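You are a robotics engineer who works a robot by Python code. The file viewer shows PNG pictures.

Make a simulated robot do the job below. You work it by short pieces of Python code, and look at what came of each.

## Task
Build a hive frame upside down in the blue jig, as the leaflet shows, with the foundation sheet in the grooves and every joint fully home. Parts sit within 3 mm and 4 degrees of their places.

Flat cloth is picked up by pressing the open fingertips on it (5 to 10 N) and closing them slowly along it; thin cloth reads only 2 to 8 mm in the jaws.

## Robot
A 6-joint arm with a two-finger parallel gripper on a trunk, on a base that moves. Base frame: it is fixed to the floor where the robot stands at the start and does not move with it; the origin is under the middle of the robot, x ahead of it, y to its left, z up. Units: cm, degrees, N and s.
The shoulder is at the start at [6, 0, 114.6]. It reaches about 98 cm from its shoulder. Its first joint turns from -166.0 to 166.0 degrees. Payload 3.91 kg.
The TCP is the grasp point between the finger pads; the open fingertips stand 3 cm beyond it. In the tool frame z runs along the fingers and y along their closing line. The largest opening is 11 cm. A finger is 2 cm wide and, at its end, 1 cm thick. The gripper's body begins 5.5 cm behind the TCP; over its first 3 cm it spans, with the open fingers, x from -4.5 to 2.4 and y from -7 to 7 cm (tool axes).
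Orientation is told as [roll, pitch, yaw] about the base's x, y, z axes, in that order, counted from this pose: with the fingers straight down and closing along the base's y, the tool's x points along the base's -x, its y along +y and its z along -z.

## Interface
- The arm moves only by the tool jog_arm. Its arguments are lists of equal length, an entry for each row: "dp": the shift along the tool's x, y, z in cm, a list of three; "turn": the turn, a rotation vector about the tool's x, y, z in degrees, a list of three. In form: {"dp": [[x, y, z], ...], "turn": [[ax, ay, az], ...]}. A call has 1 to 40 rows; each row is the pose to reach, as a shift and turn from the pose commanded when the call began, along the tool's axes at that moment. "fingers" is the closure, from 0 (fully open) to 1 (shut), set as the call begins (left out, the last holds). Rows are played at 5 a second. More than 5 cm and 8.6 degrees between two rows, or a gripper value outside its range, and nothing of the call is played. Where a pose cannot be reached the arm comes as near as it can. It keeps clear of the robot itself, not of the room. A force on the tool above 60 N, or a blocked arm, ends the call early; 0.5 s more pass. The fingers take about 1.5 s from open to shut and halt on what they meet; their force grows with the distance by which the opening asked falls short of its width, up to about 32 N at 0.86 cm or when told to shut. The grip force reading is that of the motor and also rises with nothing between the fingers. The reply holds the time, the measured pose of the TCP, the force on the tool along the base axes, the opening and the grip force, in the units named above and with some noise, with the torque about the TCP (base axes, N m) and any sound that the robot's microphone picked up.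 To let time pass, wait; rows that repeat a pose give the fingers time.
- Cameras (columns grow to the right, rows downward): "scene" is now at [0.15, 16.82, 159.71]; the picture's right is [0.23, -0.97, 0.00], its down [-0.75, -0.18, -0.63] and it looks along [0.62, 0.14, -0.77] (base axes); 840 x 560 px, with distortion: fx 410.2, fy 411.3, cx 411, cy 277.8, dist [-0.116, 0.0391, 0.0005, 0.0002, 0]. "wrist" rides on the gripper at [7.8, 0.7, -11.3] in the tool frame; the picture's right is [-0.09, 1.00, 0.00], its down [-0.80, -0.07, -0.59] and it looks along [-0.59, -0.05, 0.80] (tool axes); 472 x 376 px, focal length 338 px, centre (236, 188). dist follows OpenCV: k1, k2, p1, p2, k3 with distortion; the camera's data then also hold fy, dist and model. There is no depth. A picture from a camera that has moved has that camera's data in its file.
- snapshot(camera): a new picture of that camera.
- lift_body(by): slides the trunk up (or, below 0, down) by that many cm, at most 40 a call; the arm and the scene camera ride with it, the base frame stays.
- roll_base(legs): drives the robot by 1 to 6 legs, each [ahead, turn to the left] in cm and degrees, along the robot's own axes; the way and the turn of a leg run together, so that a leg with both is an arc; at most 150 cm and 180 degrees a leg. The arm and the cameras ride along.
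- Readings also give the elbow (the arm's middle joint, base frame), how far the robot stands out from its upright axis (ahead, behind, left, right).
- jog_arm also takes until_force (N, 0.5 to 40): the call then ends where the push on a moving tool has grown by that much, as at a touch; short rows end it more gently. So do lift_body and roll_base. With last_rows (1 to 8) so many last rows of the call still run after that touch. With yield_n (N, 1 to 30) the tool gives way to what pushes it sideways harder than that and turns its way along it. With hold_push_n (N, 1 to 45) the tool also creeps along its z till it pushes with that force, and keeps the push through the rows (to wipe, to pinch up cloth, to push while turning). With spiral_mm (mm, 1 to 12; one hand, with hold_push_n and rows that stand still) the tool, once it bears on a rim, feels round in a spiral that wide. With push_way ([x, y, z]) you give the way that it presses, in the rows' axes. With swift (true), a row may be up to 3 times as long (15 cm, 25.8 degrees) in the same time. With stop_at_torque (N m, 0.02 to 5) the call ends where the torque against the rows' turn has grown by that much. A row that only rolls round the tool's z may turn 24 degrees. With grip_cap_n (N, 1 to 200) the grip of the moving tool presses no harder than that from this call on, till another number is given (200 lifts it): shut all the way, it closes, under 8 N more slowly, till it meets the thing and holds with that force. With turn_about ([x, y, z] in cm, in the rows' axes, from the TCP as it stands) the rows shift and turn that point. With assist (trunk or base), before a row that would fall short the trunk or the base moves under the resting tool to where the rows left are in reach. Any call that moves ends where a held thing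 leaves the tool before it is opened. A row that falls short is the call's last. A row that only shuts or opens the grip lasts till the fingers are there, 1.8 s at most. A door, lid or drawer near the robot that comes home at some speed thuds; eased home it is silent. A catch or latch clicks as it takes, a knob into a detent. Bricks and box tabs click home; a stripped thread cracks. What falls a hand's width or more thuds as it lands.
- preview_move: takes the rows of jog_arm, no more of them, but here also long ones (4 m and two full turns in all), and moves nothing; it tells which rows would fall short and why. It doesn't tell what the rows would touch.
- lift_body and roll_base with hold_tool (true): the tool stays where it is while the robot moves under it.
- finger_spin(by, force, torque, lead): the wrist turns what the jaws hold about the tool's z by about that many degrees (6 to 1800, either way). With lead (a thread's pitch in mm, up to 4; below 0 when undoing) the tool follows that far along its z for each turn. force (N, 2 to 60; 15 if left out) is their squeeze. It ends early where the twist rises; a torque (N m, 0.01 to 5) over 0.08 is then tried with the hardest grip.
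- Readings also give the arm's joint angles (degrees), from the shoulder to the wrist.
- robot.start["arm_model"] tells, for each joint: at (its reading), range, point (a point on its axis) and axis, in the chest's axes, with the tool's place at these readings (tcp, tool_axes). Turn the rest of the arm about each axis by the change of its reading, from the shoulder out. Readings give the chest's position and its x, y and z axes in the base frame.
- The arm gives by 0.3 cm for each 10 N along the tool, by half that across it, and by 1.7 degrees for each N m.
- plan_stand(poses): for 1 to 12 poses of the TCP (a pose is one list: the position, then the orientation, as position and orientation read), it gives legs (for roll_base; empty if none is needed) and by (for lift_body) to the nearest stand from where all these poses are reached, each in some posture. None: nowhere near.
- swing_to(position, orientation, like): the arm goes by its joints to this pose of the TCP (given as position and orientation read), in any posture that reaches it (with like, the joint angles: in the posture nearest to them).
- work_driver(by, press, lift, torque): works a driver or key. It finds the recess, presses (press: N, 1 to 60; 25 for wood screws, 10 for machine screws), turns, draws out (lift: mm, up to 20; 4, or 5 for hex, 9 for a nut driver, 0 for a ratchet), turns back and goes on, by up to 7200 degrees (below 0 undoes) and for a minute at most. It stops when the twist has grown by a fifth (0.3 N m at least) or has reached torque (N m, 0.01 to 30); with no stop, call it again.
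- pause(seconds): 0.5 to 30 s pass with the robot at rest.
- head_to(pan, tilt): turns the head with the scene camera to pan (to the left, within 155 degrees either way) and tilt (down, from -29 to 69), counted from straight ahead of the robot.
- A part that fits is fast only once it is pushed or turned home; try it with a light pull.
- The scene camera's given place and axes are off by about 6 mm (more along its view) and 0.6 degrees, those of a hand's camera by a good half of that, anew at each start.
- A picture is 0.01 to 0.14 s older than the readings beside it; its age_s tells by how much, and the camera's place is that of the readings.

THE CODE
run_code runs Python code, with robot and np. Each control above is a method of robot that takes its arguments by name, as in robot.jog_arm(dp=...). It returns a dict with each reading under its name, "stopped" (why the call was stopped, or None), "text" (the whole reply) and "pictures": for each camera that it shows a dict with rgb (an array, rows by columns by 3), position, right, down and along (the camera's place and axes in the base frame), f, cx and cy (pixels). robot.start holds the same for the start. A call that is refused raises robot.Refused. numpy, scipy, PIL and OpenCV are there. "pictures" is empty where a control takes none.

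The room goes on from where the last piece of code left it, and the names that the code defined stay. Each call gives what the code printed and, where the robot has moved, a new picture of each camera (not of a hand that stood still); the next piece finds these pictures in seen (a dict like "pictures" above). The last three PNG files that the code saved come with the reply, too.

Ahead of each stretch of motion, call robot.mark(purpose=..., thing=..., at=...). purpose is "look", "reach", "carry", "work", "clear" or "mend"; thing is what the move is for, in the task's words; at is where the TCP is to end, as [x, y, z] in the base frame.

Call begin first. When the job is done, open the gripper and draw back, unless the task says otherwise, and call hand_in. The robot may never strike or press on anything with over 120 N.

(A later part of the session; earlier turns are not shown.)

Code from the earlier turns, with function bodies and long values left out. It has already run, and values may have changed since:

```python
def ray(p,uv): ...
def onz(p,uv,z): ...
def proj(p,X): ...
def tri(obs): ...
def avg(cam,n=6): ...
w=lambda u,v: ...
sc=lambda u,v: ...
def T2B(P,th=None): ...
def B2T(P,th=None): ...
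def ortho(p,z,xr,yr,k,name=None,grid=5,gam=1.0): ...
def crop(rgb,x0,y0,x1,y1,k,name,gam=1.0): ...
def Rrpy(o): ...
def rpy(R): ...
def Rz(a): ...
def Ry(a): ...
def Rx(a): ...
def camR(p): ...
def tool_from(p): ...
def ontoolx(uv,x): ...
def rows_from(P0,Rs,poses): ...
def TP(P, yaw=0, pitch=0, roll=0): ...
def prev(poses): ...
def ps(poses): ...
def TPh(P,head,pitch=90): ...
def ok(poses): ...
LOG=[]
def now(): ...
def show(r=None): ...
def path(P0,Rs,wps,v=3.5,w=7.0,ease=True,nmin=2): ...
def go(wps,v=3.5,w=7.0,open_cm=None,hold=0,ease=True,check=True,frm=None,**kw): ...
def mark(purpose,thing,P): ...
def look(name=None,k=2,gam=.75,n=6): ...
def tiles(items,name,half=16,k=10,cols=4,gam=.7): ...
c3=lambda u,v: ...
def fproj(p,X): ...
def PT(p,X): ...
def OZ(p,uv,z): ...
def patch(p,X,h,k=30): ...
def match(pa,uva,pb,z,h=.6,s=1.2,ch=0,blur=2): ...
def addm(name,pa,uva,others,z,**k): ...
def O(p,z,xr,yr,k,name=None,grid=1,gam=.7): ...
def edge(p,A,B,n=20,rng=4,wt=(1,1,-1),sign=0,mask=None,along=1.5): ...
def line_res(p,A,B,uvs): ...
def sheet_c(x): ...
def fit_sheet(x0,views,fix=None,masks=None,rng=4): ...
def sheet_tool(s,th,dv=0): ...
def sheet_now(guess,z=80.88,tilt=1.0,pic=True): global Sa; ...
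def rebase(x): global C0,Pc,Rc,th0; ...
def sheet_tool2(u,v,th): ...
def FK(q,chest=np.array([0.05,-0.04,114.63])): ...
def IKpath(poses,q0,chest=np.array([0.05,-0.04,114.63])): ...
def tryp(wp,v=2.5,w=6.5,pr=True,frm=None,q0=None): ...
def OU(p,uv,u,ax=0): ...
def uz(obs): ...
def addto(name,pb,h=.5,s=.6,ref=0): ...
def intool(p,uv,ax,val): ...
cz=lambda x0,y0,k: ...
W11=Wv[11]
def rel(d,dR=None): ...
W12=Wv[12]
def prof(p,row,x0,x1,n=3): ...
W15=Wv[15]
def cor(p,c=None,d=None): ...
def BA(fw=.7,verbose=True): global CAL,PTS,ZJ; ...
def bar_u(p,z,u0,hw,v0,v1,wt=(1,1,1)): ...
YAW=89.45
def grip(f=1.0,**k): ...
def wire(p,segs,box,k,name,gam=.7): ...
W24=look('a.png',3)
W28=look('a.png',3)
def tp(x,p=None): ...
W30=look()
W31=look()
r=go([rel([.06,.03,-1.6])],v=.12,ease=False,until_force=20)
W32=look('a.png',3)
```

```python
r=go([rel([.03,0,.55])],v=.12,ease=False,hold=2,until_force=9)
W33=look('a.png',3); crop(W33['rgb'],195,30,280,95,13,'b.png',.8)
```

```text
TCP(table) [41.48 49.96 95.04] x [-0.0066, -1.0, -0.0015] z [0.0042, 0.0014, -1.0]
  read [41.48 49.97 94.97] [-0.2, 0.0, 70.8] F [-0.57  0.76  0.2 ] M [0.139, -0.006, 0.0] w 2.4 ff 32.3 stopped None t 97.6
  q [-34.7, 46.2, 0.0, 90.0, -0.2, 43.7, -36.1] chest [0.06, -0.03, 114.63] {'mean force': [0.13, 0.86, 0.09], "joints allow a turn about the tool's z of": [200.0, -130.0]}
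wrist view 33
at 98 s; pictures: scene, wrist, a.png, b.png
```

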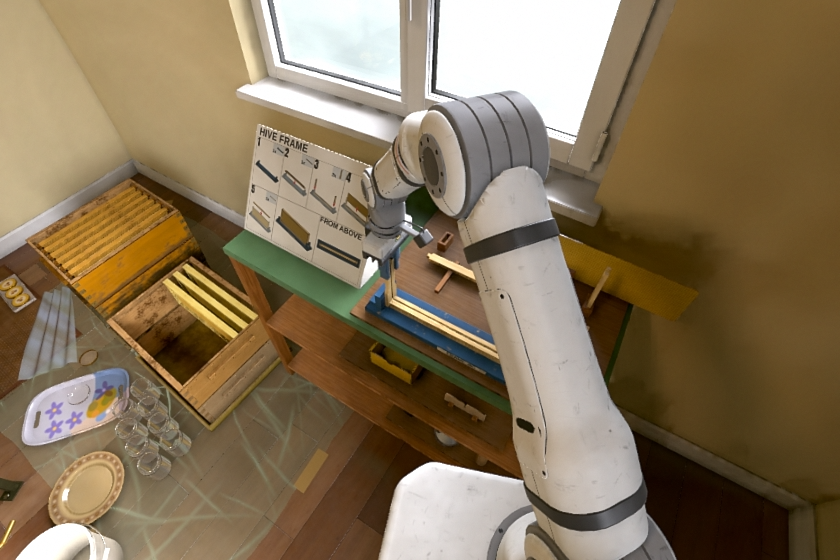

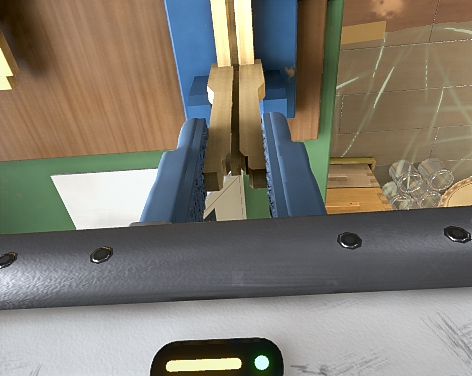

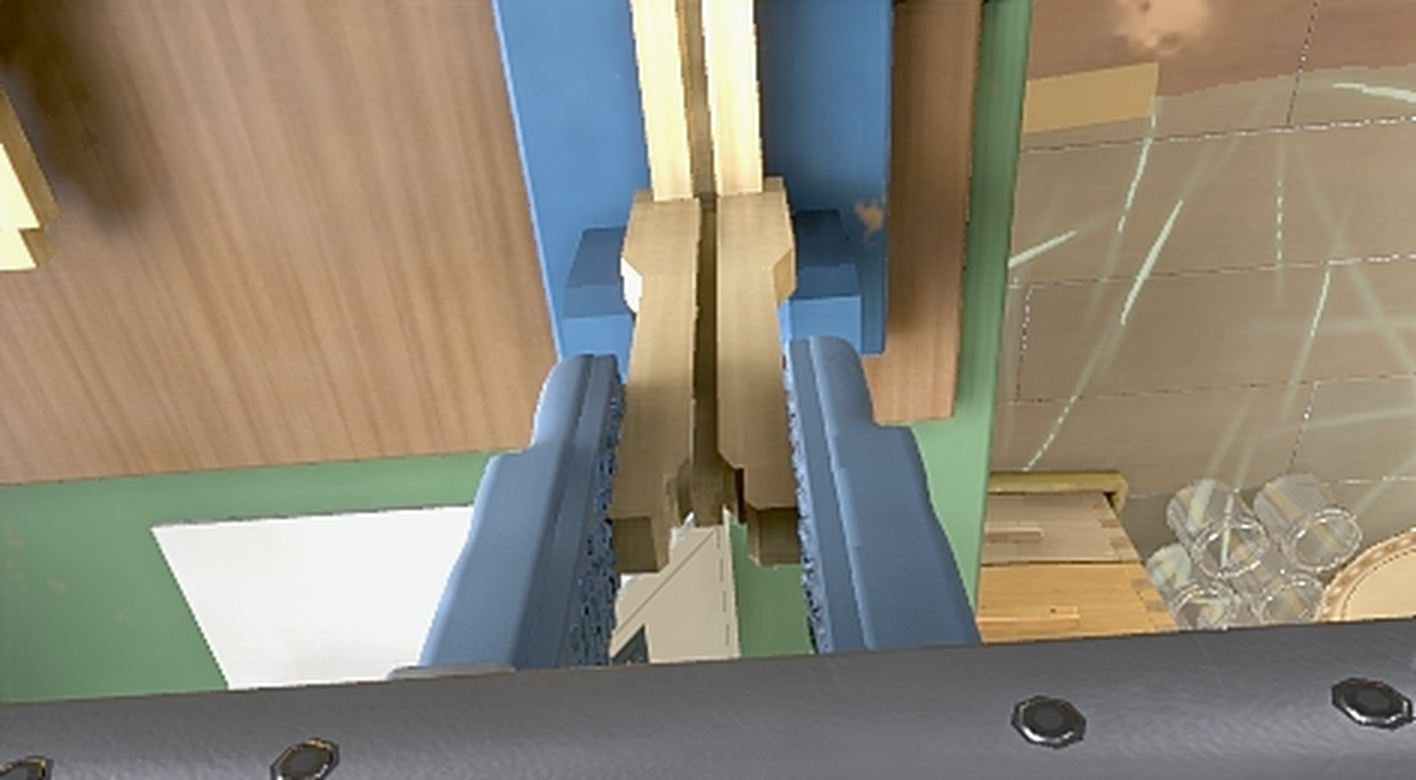

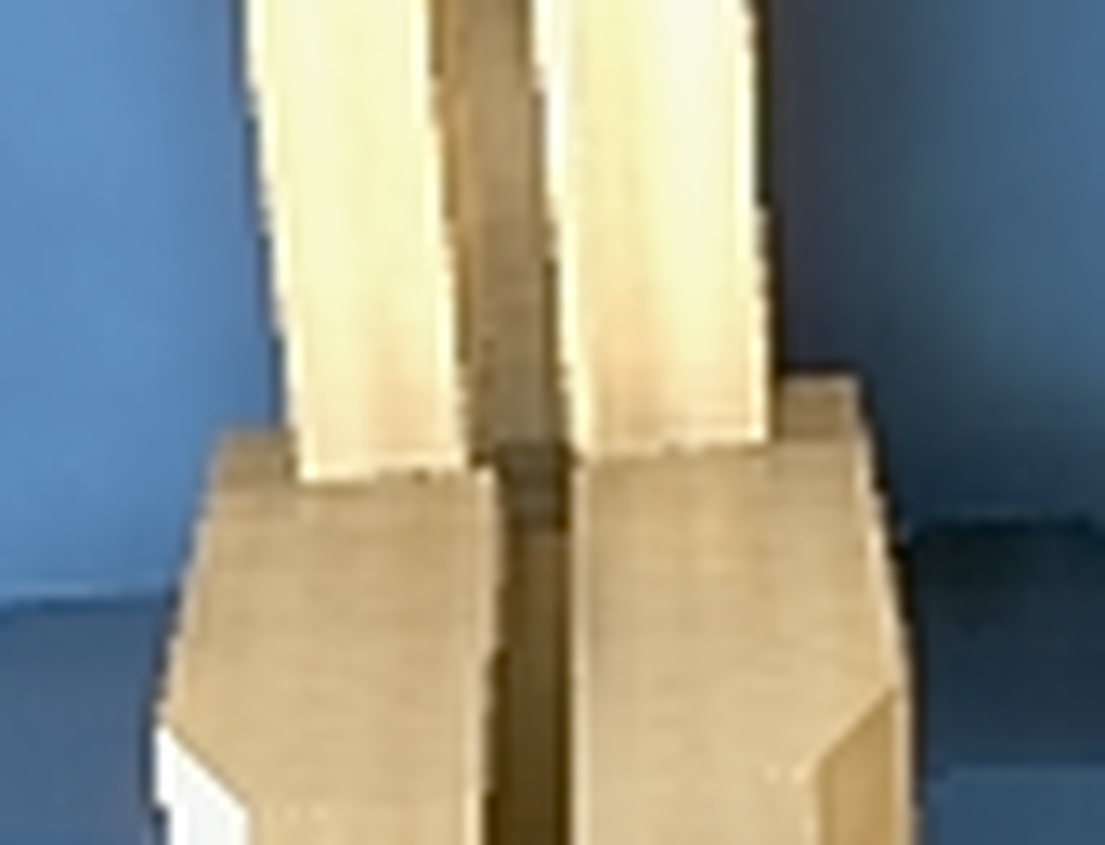

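```python
r=go([rel([.02,.03,-2.4])],v=.14,ease=False,until_force=36); print(r['text'][-300:])
W34=look('a.png',3); crop(W34['rgb'],195,30,280,95,13,'b.png',.8)
S34=avg('scene',10); crop(S34['rgb'],365,235,425,320,12,'c.png',.8)
print([list(l['pictures']) for l in LOG[-3:]])
```

```text
TCP(table) [41.67 50.12 94.29] x [-0.008, -1.0, 0.0033] z [0.0038, -0.0034, -1.0]
  read [41.62 50.13 94.28] [-0.3, 0.1, 70.8] F [-1.8  -0.61 -0.7 ] M [0.003, -0.009, 0.01] w 2.43 ff 32.1 stopped stopped in row 18: the force on the tool changed by as much as was asked; the commanded pose now lies on the row's line, as far along as the tool got t 101.8
  q [-34.6, 47.1, 0.0, 89.4, -0.3, 43.5, -36.0] chest [0.05, -0.03, 114.59] {"joints allow a turn about the tool's z of": [200.0, -130.0], 'stopped in row 18': "the force on the tool changed by as much as was asked; the commanded pose now lies on the row's line, as far along as the tool got"}
26.3]
chest position: [0.05, -0.03, 114.59]
chest axes: [[1.0, 0.0, -0.0001], [0.0, 1.0, -0.0001], [0.0001, 0.0001, 1.0]]
head pan, tilt: [13.1, 50.7]
stopped in row 18: the force on the tool changed by as much as was asked; the commanded pose now lies on the row's line, as far along as the tool got
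wrist view 34
[[], [], []]
at 102 s; pictures: scene, wrist, a.png, b.png, c.png
```

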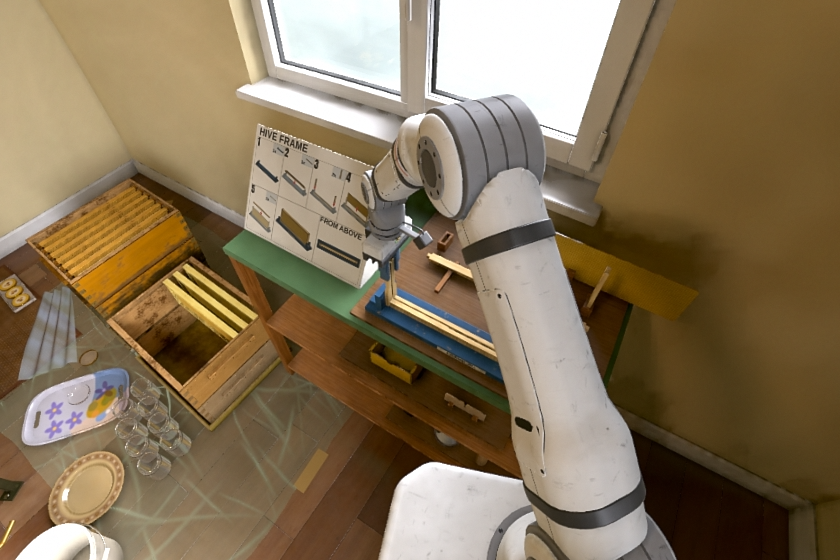

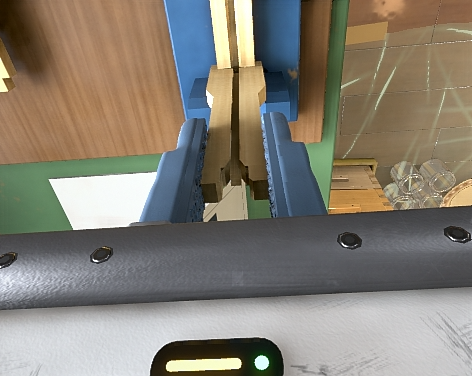

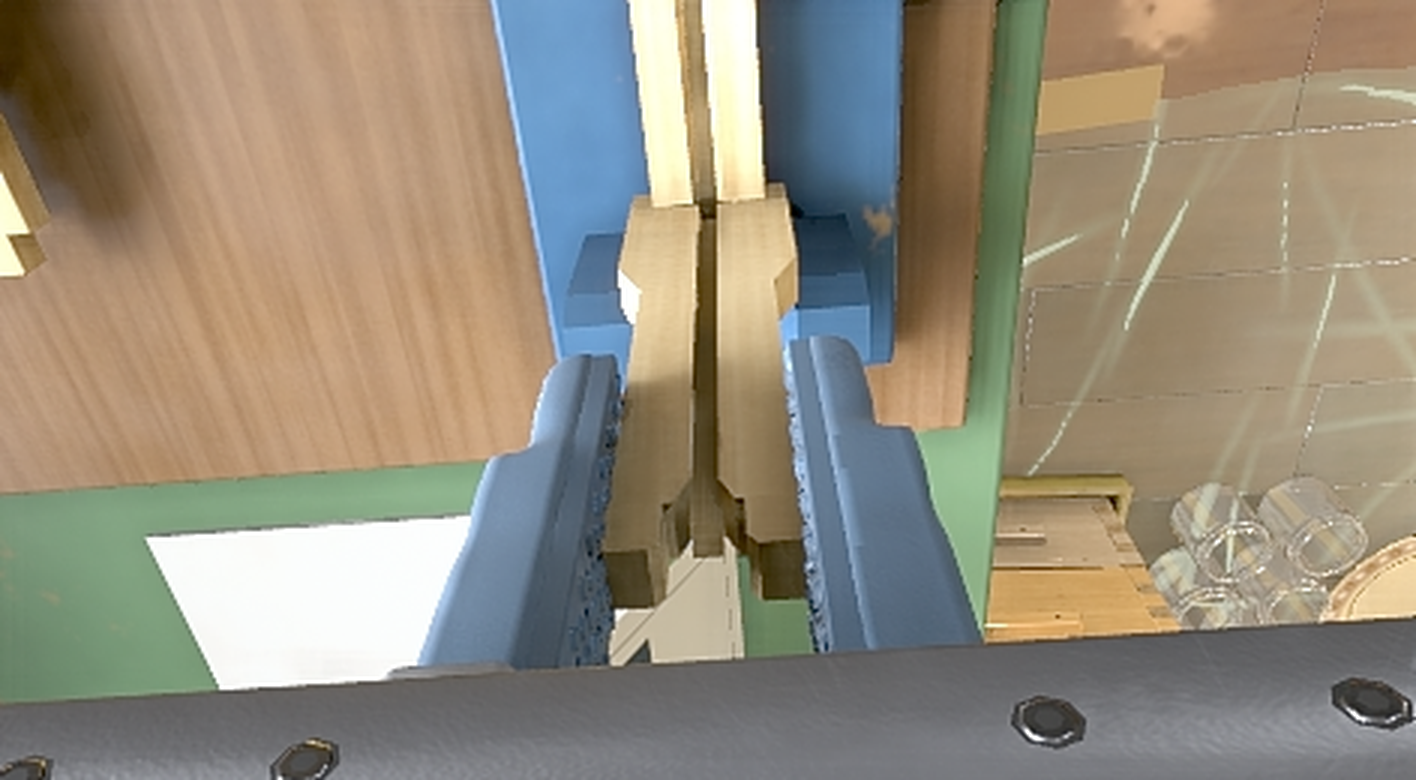

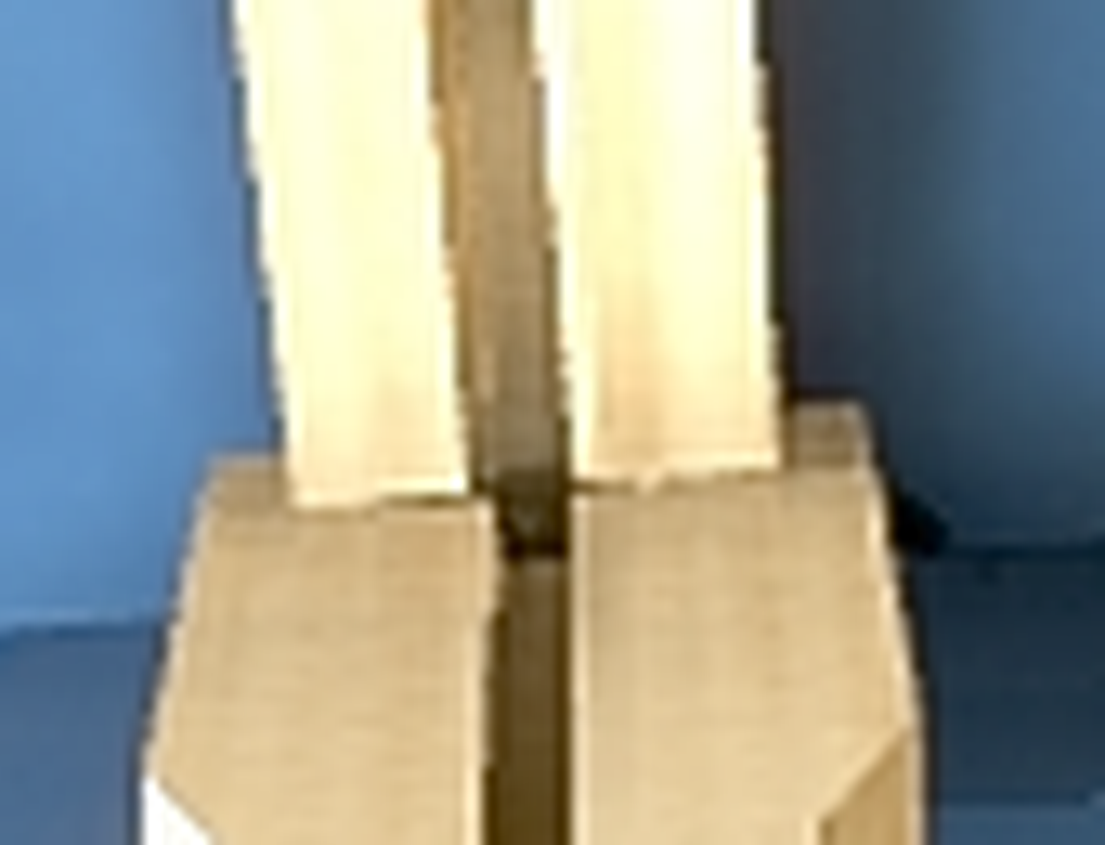

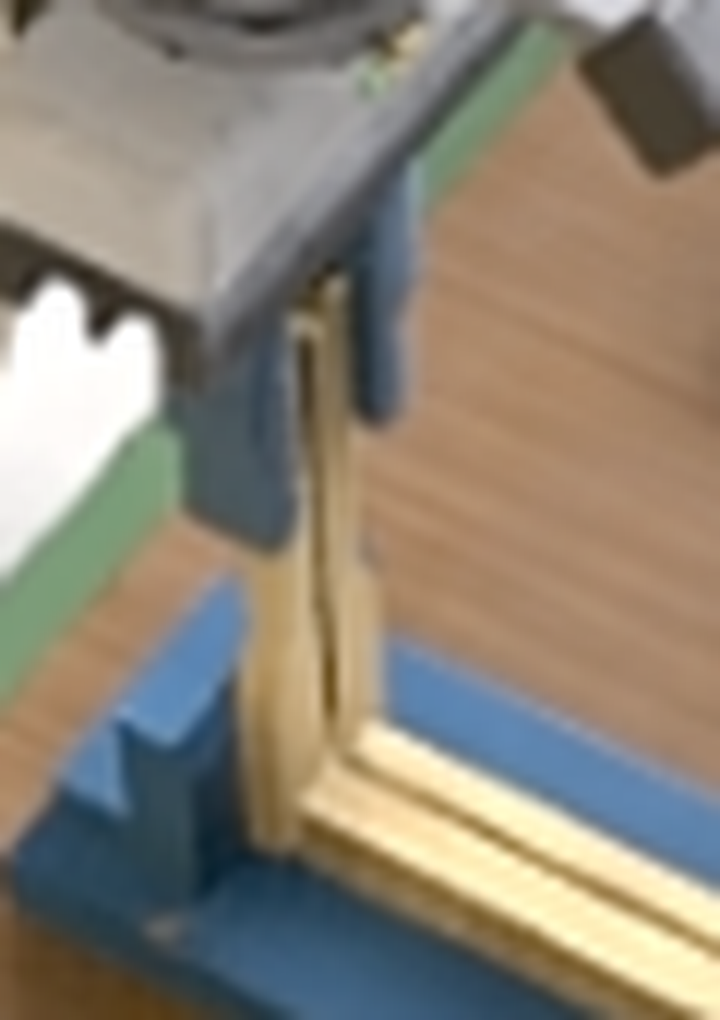

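```python
c=cz(365,235,12)
print('prong tip now',OU(S34,c(272,852),39.85))
c=cz(195,30,13); c6=cz(185,35,6)
# slip in the fingers from the top corners (plane x=0.3)
for p,q in((W28,(625,511)),(W32,(625,518)),(W34,(625,551))): print('top z in tool',intool(p,c3(*q),0,.32))
crop(W24['rgb'],420,55,472,110,16,'a.png',1.0)
tiles([(W11,cz(190,40,10)(832,155)),(W11,cz(190,40,10)(832,20)),(W12,c3(820,176)),(W12,c3(820,132)),(W15,c3(839,372)),(W15,c3(839,333)),(W15,c3(902,367)),(W15,c3(904,328)),(W11,cz(190,40,10)(1018,145)),(W11,cz(190,40,10)(1020,5)),(W12,c3(883,172)),(W12,c3(884,128))],'b.png',half=12,k=12)
```

```text
prong tip now [39.85 50.   80.99]
top z in tool [ 0.32 -1.   -0.32]
top z in tool [ 0.32 -0.99 -0.48]
top z in tool [ 0.32 -0.94 -1.2 ]
at 102 s; pictures: a.png, b.png
```

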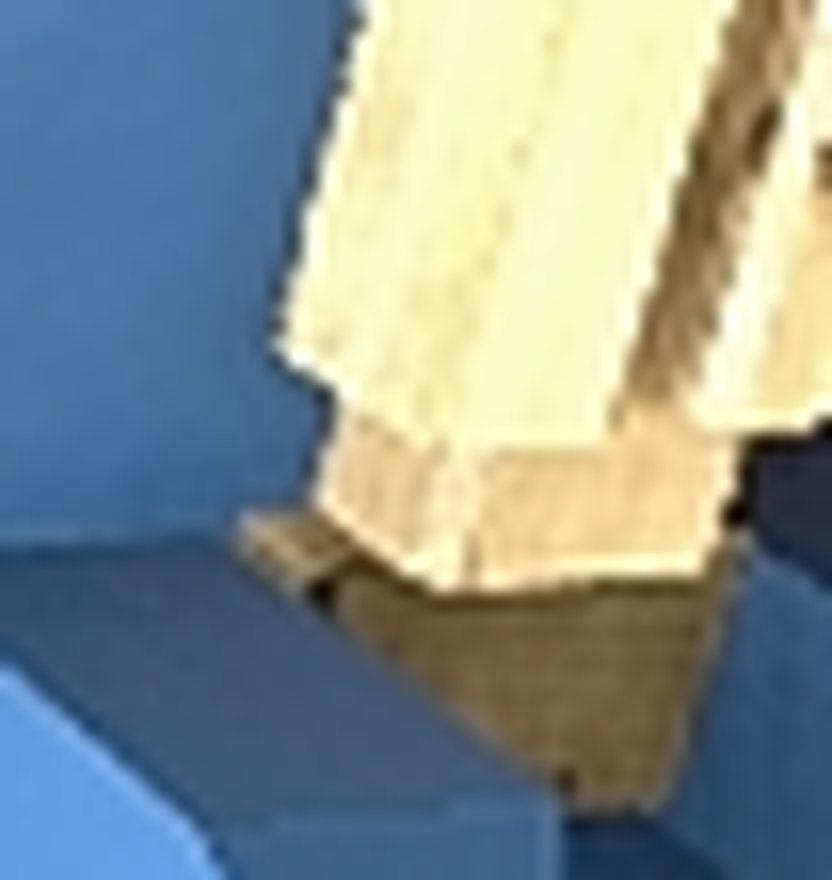

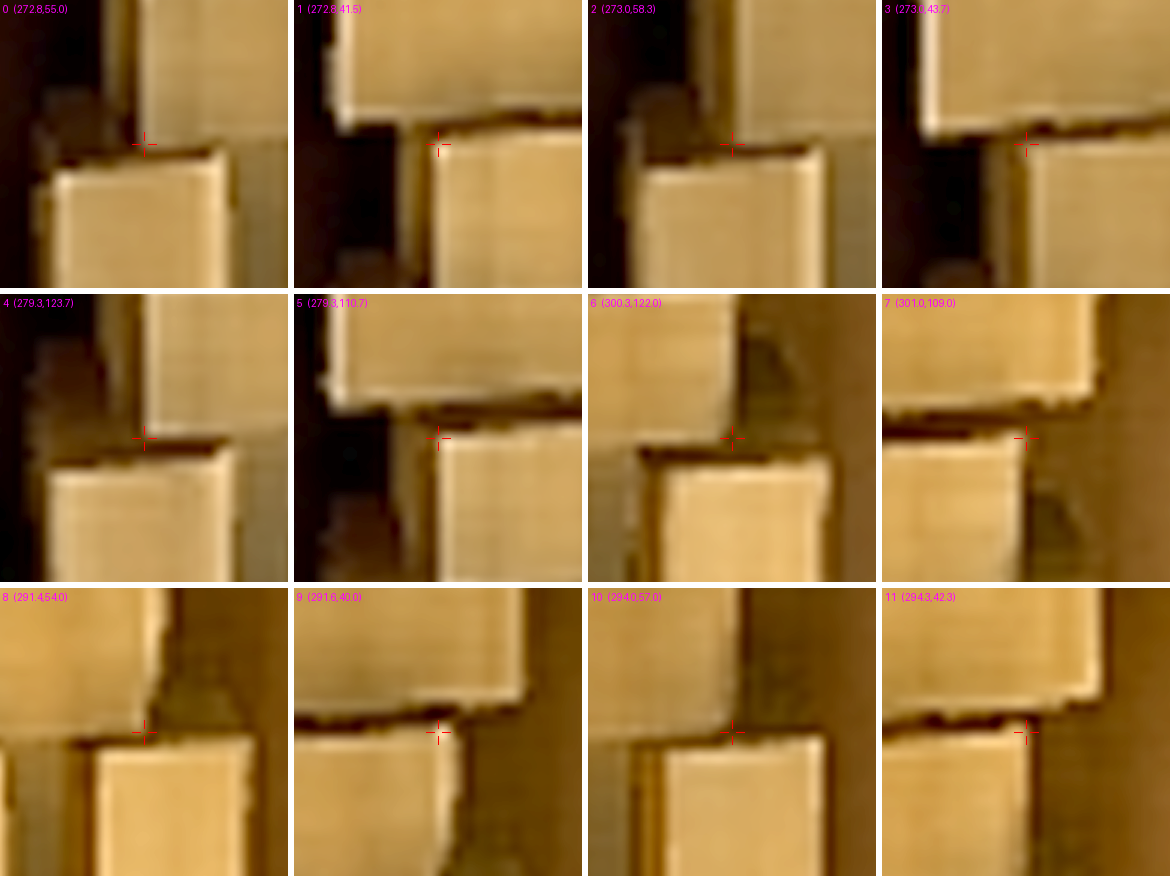

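```python
r=go([rel([-.1,0,-.62])],v=.12,ease=False,hold=2,until_force=10)
W35=look(); crop(W35['rgb'],195,30,280,95,13,'b.png',.8)
S35=avg('scene',10); crop(S35['rgb'],365,235,425,320,12,'c.png',.8)
```

```text
TCP(table) [41.55 50.03 93.74] x [-0.0075, -1.0, 0.0] z [0.0084, -0.0001, -1.0]
  read [41.34 50.29 93.82] [-0.4, 0.1, 70.9] F [1.45 1.02 2.  ] M [0.127, -0.126, 0.02] w 2.43 ff 32.7 stopped None t 103.5
  q [-34.8, 47.3, 0.0, 90.0, -0.5, 42.4, -35.6] chest [0.06, -0.04, 114.63] {'mean force': [1.89, -0.03, 1.79], "joints allow a turn about the tool's z of": [200.0, -130.0]}
wrist view 35
at 104 s; pictures: scene, wrist, b.png, c.png
```

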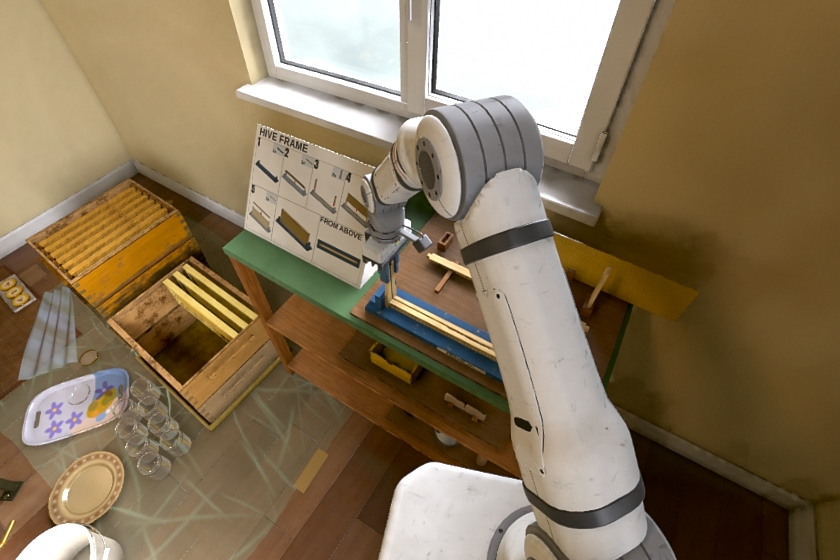

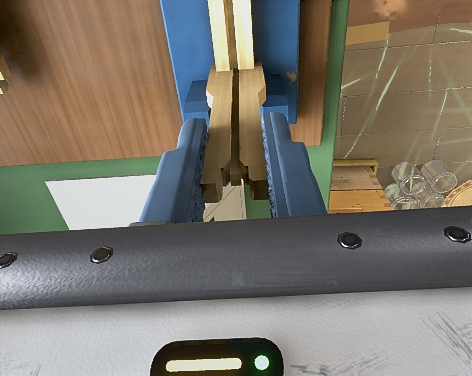

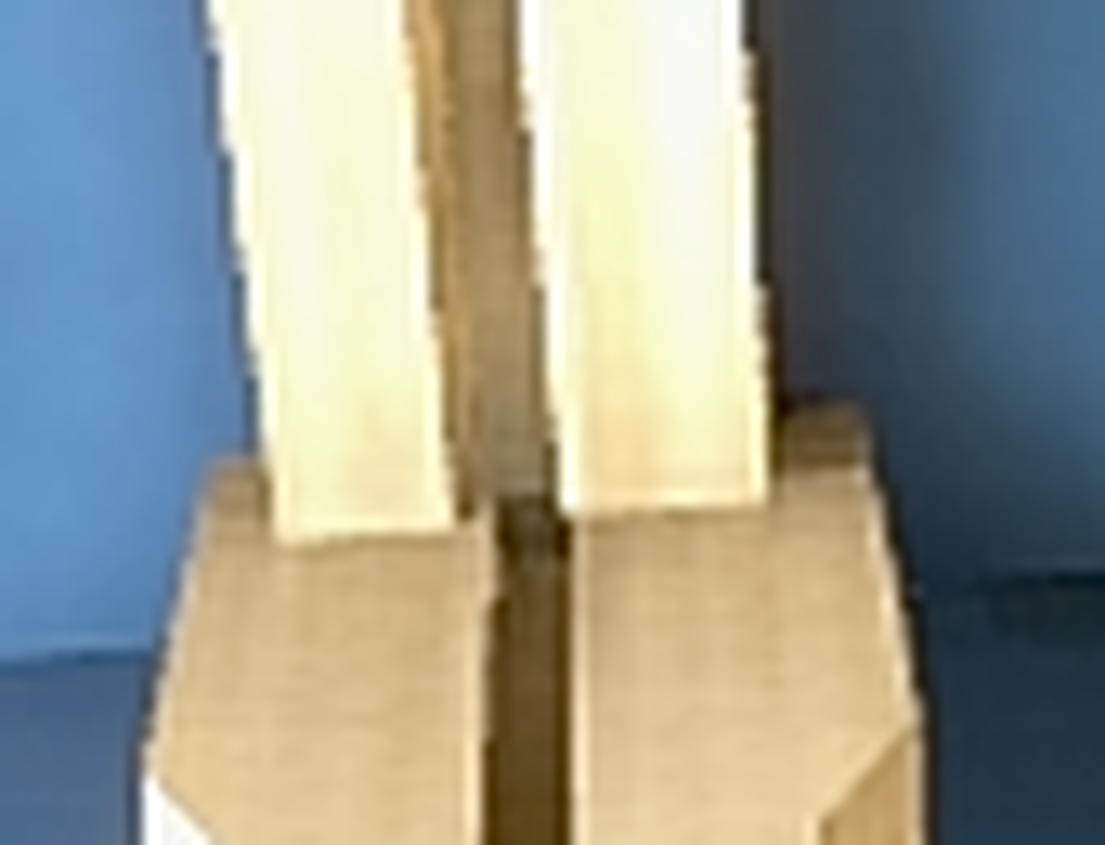

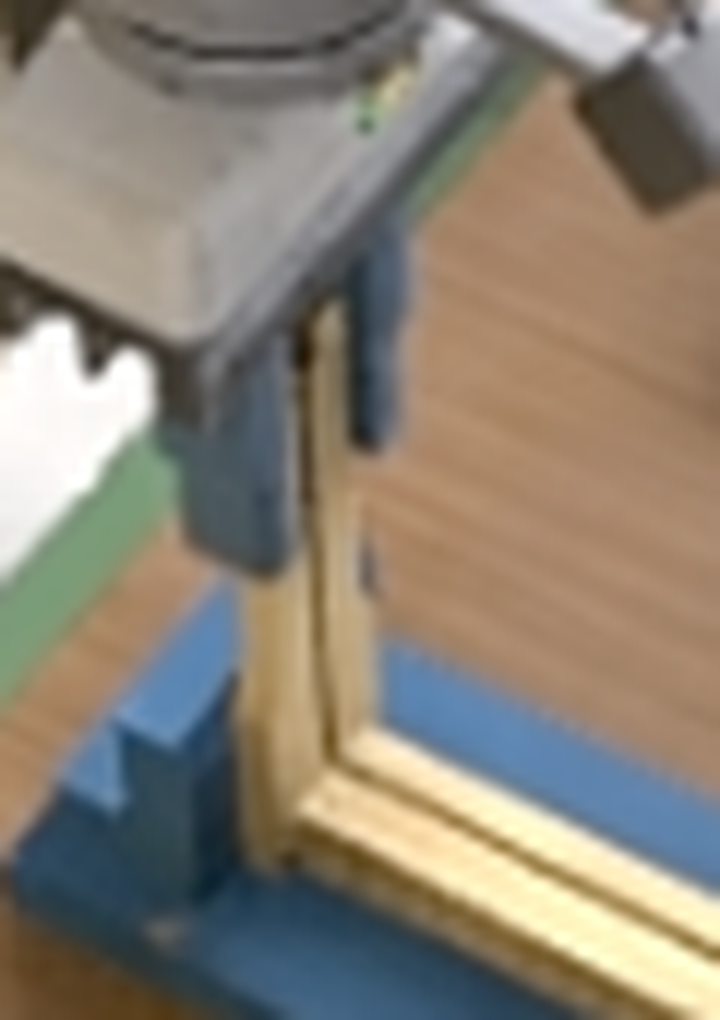

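```python
c=cz(310,15,6)
st=np.array([OZ(W15,c(*q),81.85) for q in[(122,160),(662,114),(114,401)]]); print(st)
print('far prong top',OZ(W15,c(872,835),93.4),OZ(W15,c(825,982),93.4))
cR=np.array([(st[0,0]+st[1,0])/2,(st[0,1]+st[2,1])/2]); print(cR)
mark('clear','left side bar',[41.55,50.1,99.5])
r=go([rel([.06,0,0])],open_cm=5.0,hold=2,ease=False); W36=look()
r=go([TP([41.6,50.05,99.3],YAW)],v=2.5); W37=look('a.png',3)
mark('reach','right side bar',[cR[0],cR[1],93])
r=go([TP([44,46,101],YAW),TP([63,13,101],YAW),TP([cR[0]-.2,cR[1]+.3,99.3],YAW),TP([cR[0],cR[1],97.8],YAW)],v=3.5); W38=look('b.png',3)
crop(W38['rgb'],180,10,290,160,7,'c.png',.6)
```

```text
[[68.32  7.46 81.85]
 [63.37  7.5  81.85]
 [68.23  9.75 81.85]]
far prong top [67.17  8.12 93.4 ] [67.16  9.   93.4 ]
[65.84  8.61]
TCP(table) [41.42 49.88 93.56] x [-0.0062, -1.0, 0.0041] z [-0.0003, -0.0041, -1.0]
  read [41.42 50.04 93.58] [0.0, 0.1, 71.0] F [0.28 0.1  0.  ] M [0.016, -0.016, 0.01] w 5.03 ff 0.0 stopped None t 105.0
  q [-34.7, 47.6, 0.0, 89.7, -0.2, 42.8, -36.0] chest [0.06, -0.03, 114.63] {'mean force': [-0.27, -0.21, -0.15], "joints allow a turn about the tool's z of": [200.0, -130.0]}
wrist view 36
TCP(table) [41.68 50.15 99.56] x [-0.0058, -1.0, 0.0055] z [0.0001, -0.0055, -1.0]
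  read [41.62 50.19 99.41] [0.0, 0.1, 71.0] F [ 0.38 -0.19 -0.1 ] M [-0.013, 0.006, -0.03] w 5.03 ff 0.1 stopped None t 106.3
  q [-34.7, 42.8, 0.0, 88.3, -0.2, 49.0, -36.1] chest [0.04, -0.04, 114.63] {"joints allow a turn about the tool's z of": [200.0, -130.0]}
wrist view 37
TCP(table) [65.7   8.56 97.42] x [-0.0147, -0.9999, -0.0076] z [0.0029, 0.0076, -1.0]
  read [65.68  8.41 97.42] [-0.1, -0.5, 70.3] F [ 0.44 -0.06  0.2 ] M [0.009, 0.003, 0.0] w 5.03 ff 0.1 stopped None t 110.0
  q [12.7, 44.4, 0.0, 88.8, 0.6, 46.6, -83.5] chest [0.06, -0.03, 114.63] {"joints allow a turn about the tool's z of": [250.0, -90.0]}
wrist view 38
at 110 s; pictures: scene, wrist, a.png, b.png, c.png
```

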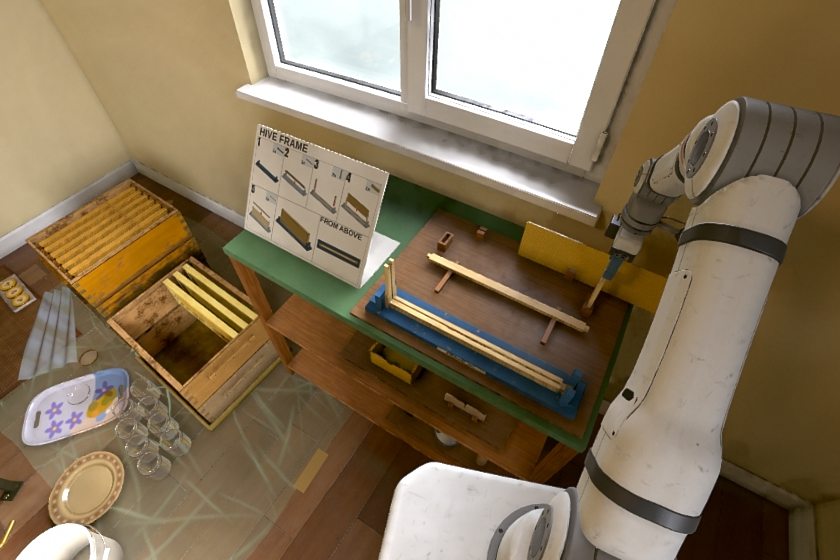

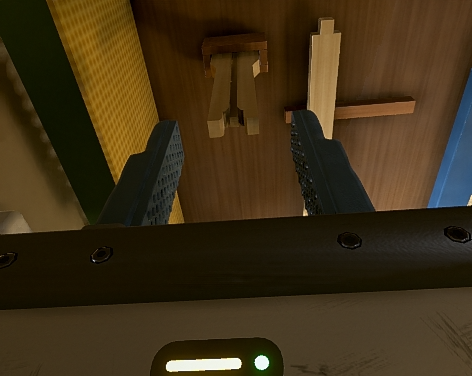

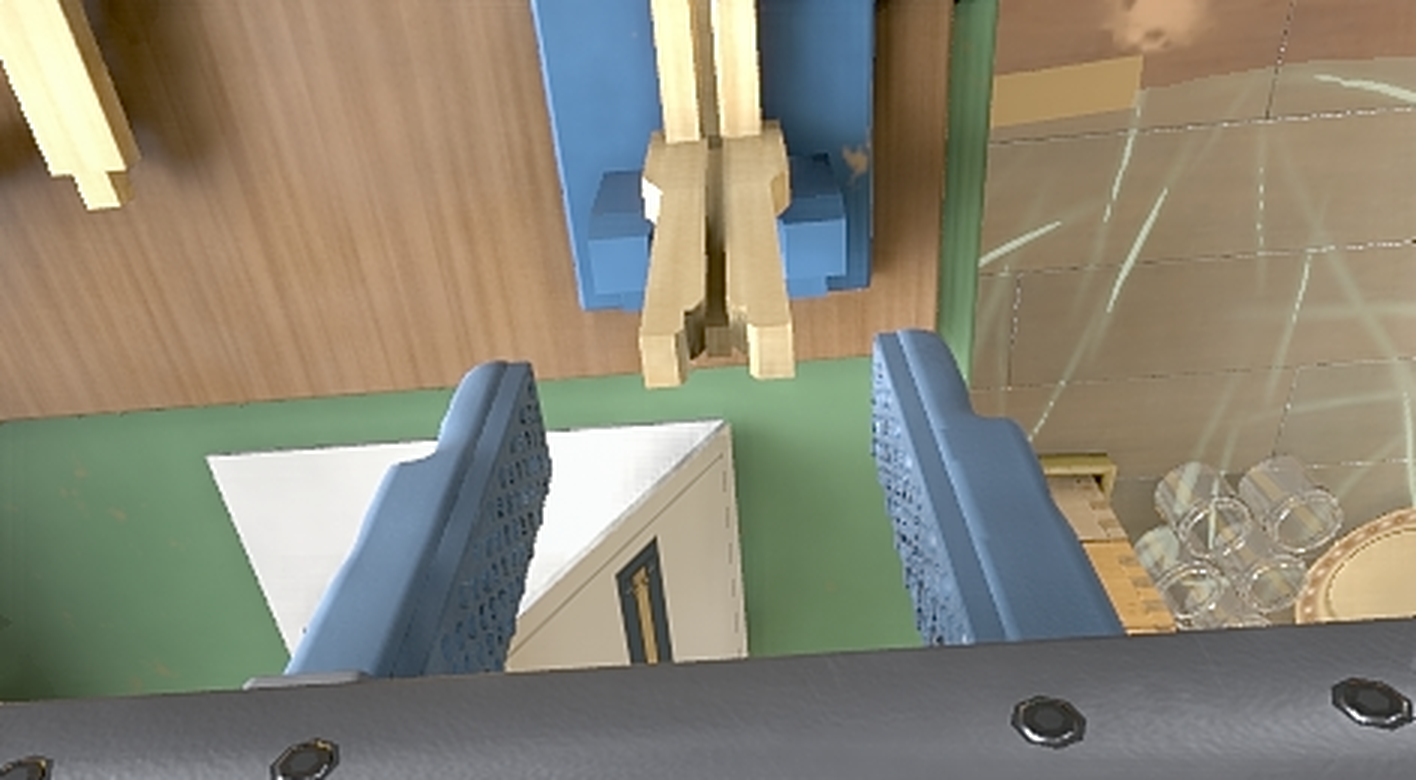

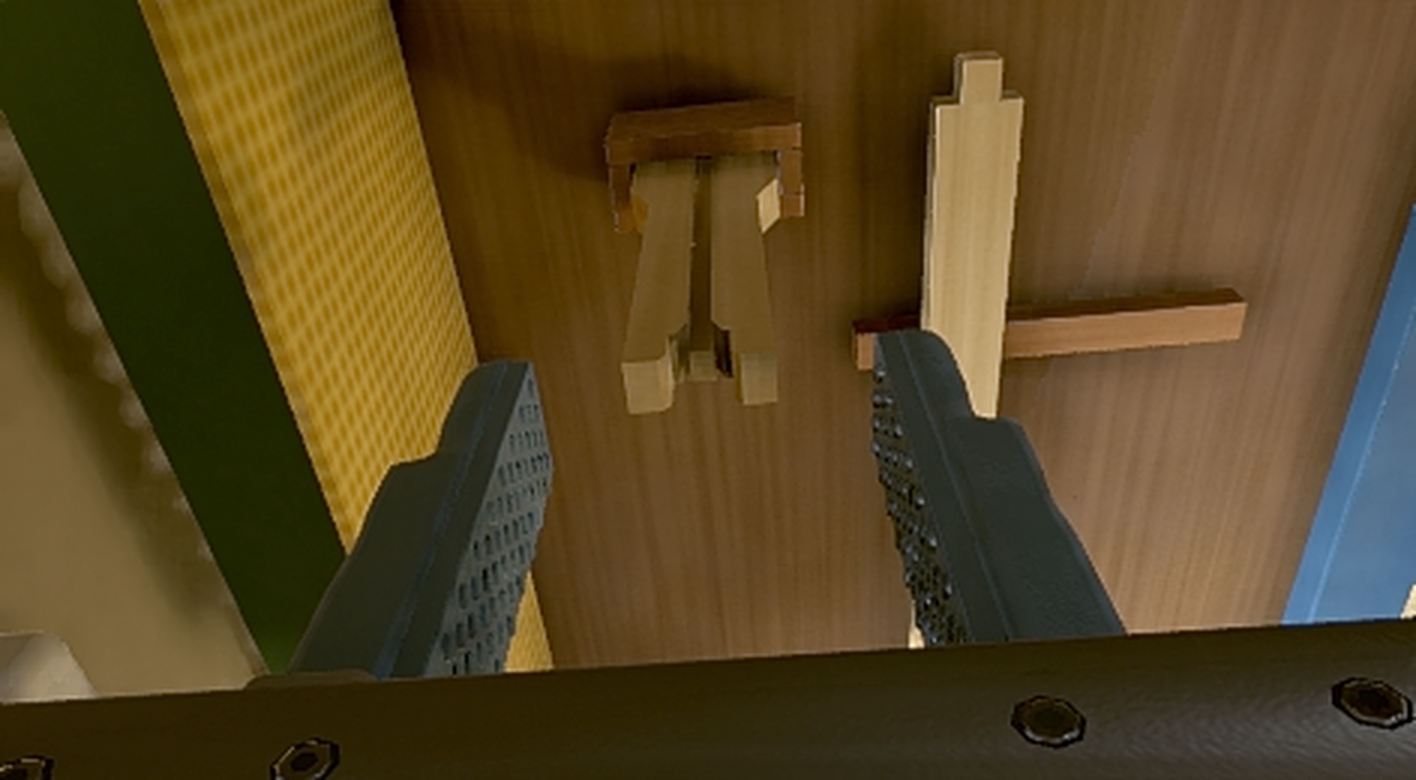

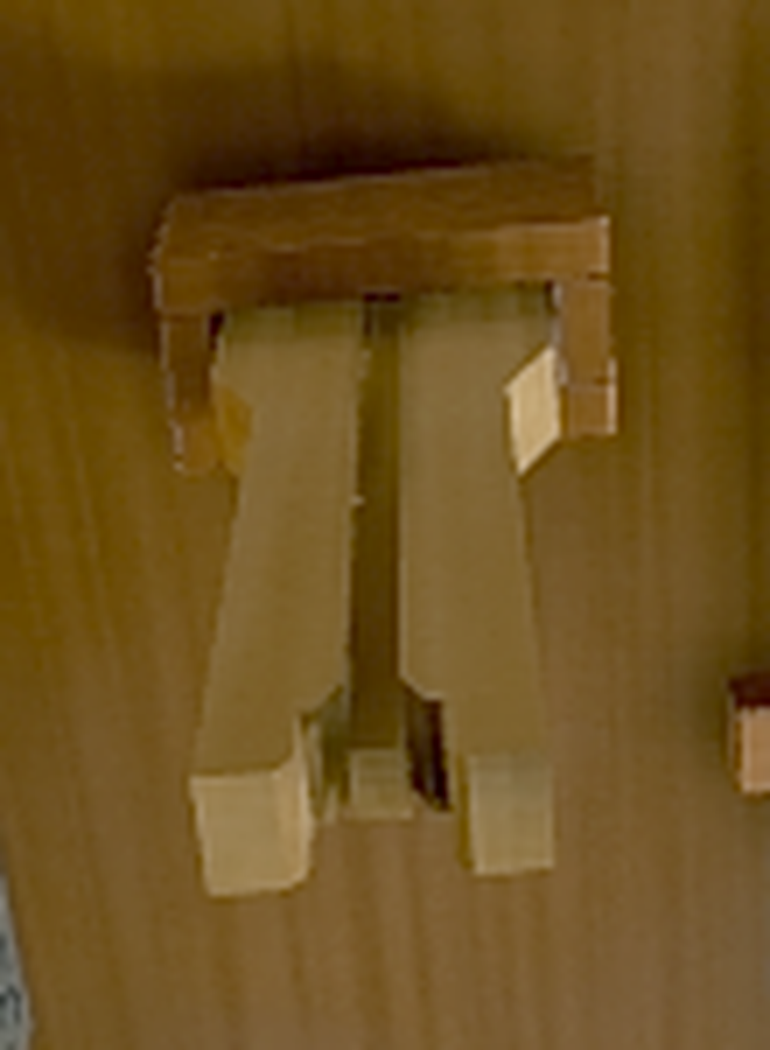

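```python
S38=avg('scene',10)
c=cz(180,10,7)
Q=np.array([OZ(W38,c(*q),93.35) for q in[(192,777),(548,750),(554,866),(207,897)]]); print(Q,Q.mean(0)); cR=Q.mean(0)
r=go([TP([cR[0]+.03,cR[1],96.0],YAW),TP([cR[0]+.03,cR[1],92.9],YAW)],v=1.0,until_force=6)
W39=look('a.png',3)
```

```text
[[67.06  8.22 93.35]
 [64.59  8.26 93.35]
 [64.6   9.16 93.35]
 [67.09  9.16 93.35]] [65.84  8.7  93.35]
TCP(table) [65.79  8.51 92.9 ] x [-0.0097, -0.9999, -0.0034] z [0.0005, 0.0034, -1.0]
  read [65.74  8.5  92.8 ] [0.0, -0.2, 70.6] F [1.01 0.45 0.2 ] M [-0.05, -0.038, 0.0] w 5.03 ff 0.1 stopped None t 112.6
  q [12.5, 48.8, 0.0, 88.6, 0.1, 42.6, -83.2] chest [0.07, -0.04, 114.63] {"joints allow a turn about the tool's z of": [250.0, -90.0]}
wrist view 39
at 113 s; pictures: scene, wrist, a.png
```

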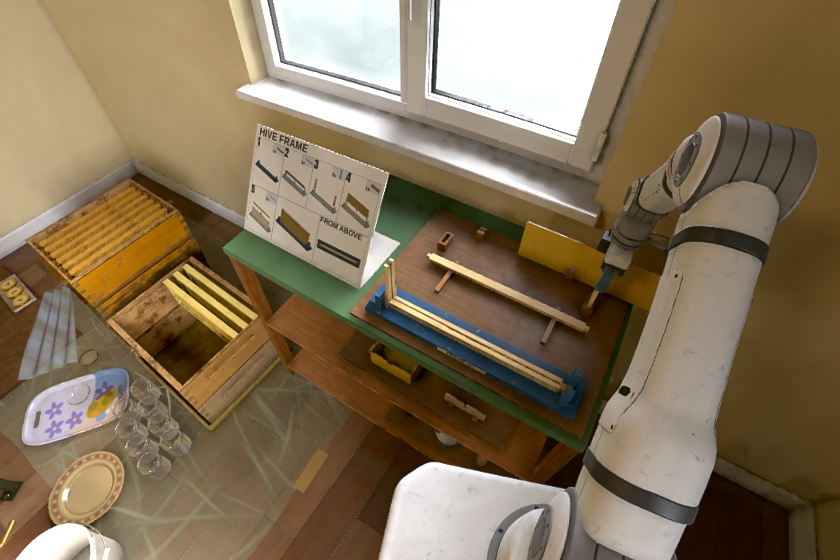

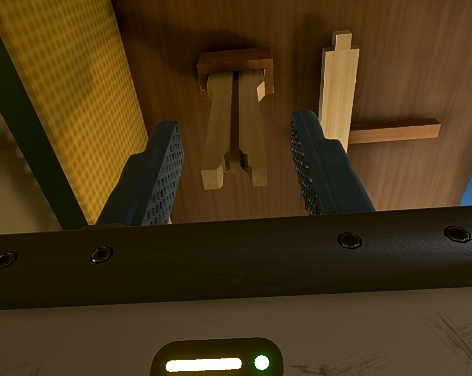

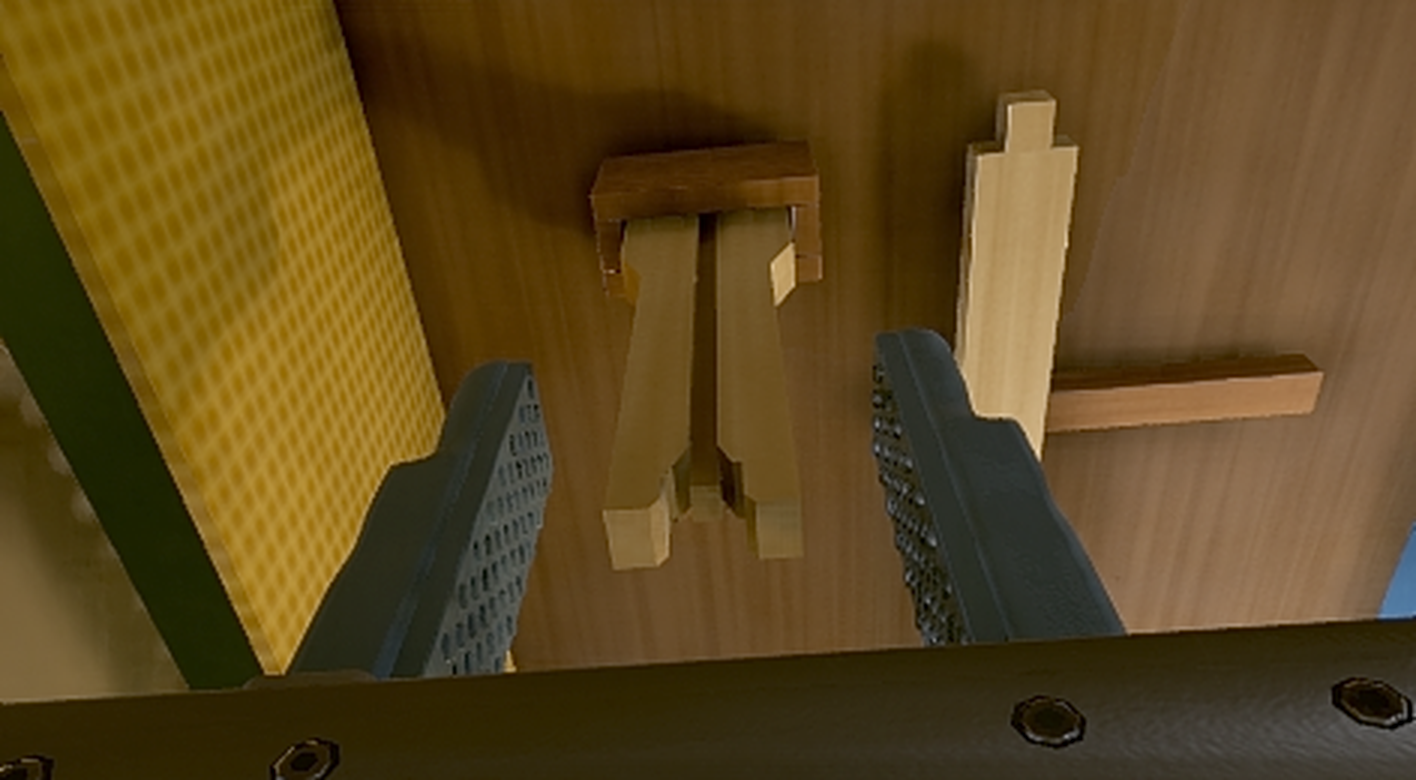

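```python
r=grip(); zpick2=r['position'][2]
assert 2.2<r['width']<2.8 and r['finger_force']>25
mark('carry','right side bar',[41.28,7.7,94.5])
r=go([rel([0,0,4.5])],v=.8,until_force=12); assert r['stopped'] is None
wp=[TP([63,8.5,101],YAW-20),TP([54,8.2,102.5],YAW-90),TP([44,7.8,102.3],YAW-165),TP([41.35,7.7,101.6],YAW-180),TP([41.28,7.7,100.4],YAW-180)]
tryp(wp,2.8,7.5,pr=False)
r=go(wp,v=2.8,w=7.5)
W40=look('a.png',3); crop(W40['rgb'],185,10,295,110,10,'b.png',.7)
```

```text
TCP(table) [65.81  8.59 93.04] x [-0.01, -0.9999, -0.0012] z [0.0, 0.0012, -1.0]
  read [65.79  8.51 92.84] [0.0, -0.2, 70.6] F [ 0.69  0.45 -1.1 ] M [-0.047, -0.016, 0.01] w 2.42 ff 31.5 stopped None t 113.3
  q [12.5, 48.8, 0.0, 88.5, 0.1, 42.7, -83.2] chest [0.07, -0.04, 114.63] {'mean force': [0.12, 0.18, -0.05], "joints allow a turn about the tool's z of": [250.0, -90.0]}
TCP(table) [65.68  8.57 97.32] x [-0.0116, -0.9999, -0.0005] z [0.0007, 0.0005, -1.0]
  read [65.73  8.65 97.25] [0.0, -0.2, 70.6] F [ 0.09  0.03 -1.1 ] M [0.025, 0.019, 0.02] w 2.41 ff 31.9 stopped None t 115.7
  q [12.4, 44.6, 0.0, 88.5, 0.1, 46.8, -83.1] chest [0.06, -0.04, 114.63] {"joints allow a turn about the tool's z of": [250.0, -90.0]}
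27 maxstep [0.28 2.39 0.   2.66 0.01 1.78 7.61]
every row is in reach
TCP(table) [ 41.31   7.54 100.46] x [0.0068, 1.0, -0.0039] z [-0.0, -0.0039, -1.0]
  read [ 41.62   7.6  100.46] [-0.1, -0.2, -109.2] F [-0.73 -0.35 -0.3 ] M [0.035, -0.009, -0.01] w 2.41 ff 31.9 stopped None t 121.5
  q [9.6, 16.9, 0.0, 134.7, -0.4, 28.3, 99.9] chest [0.06, -0.06, 114.63] {"joints allow a turn about the tool's z of": [70.0, -270.0]}
wrist view 40
at 122 s; pictures: scene, wrist, a.png, b.png
```

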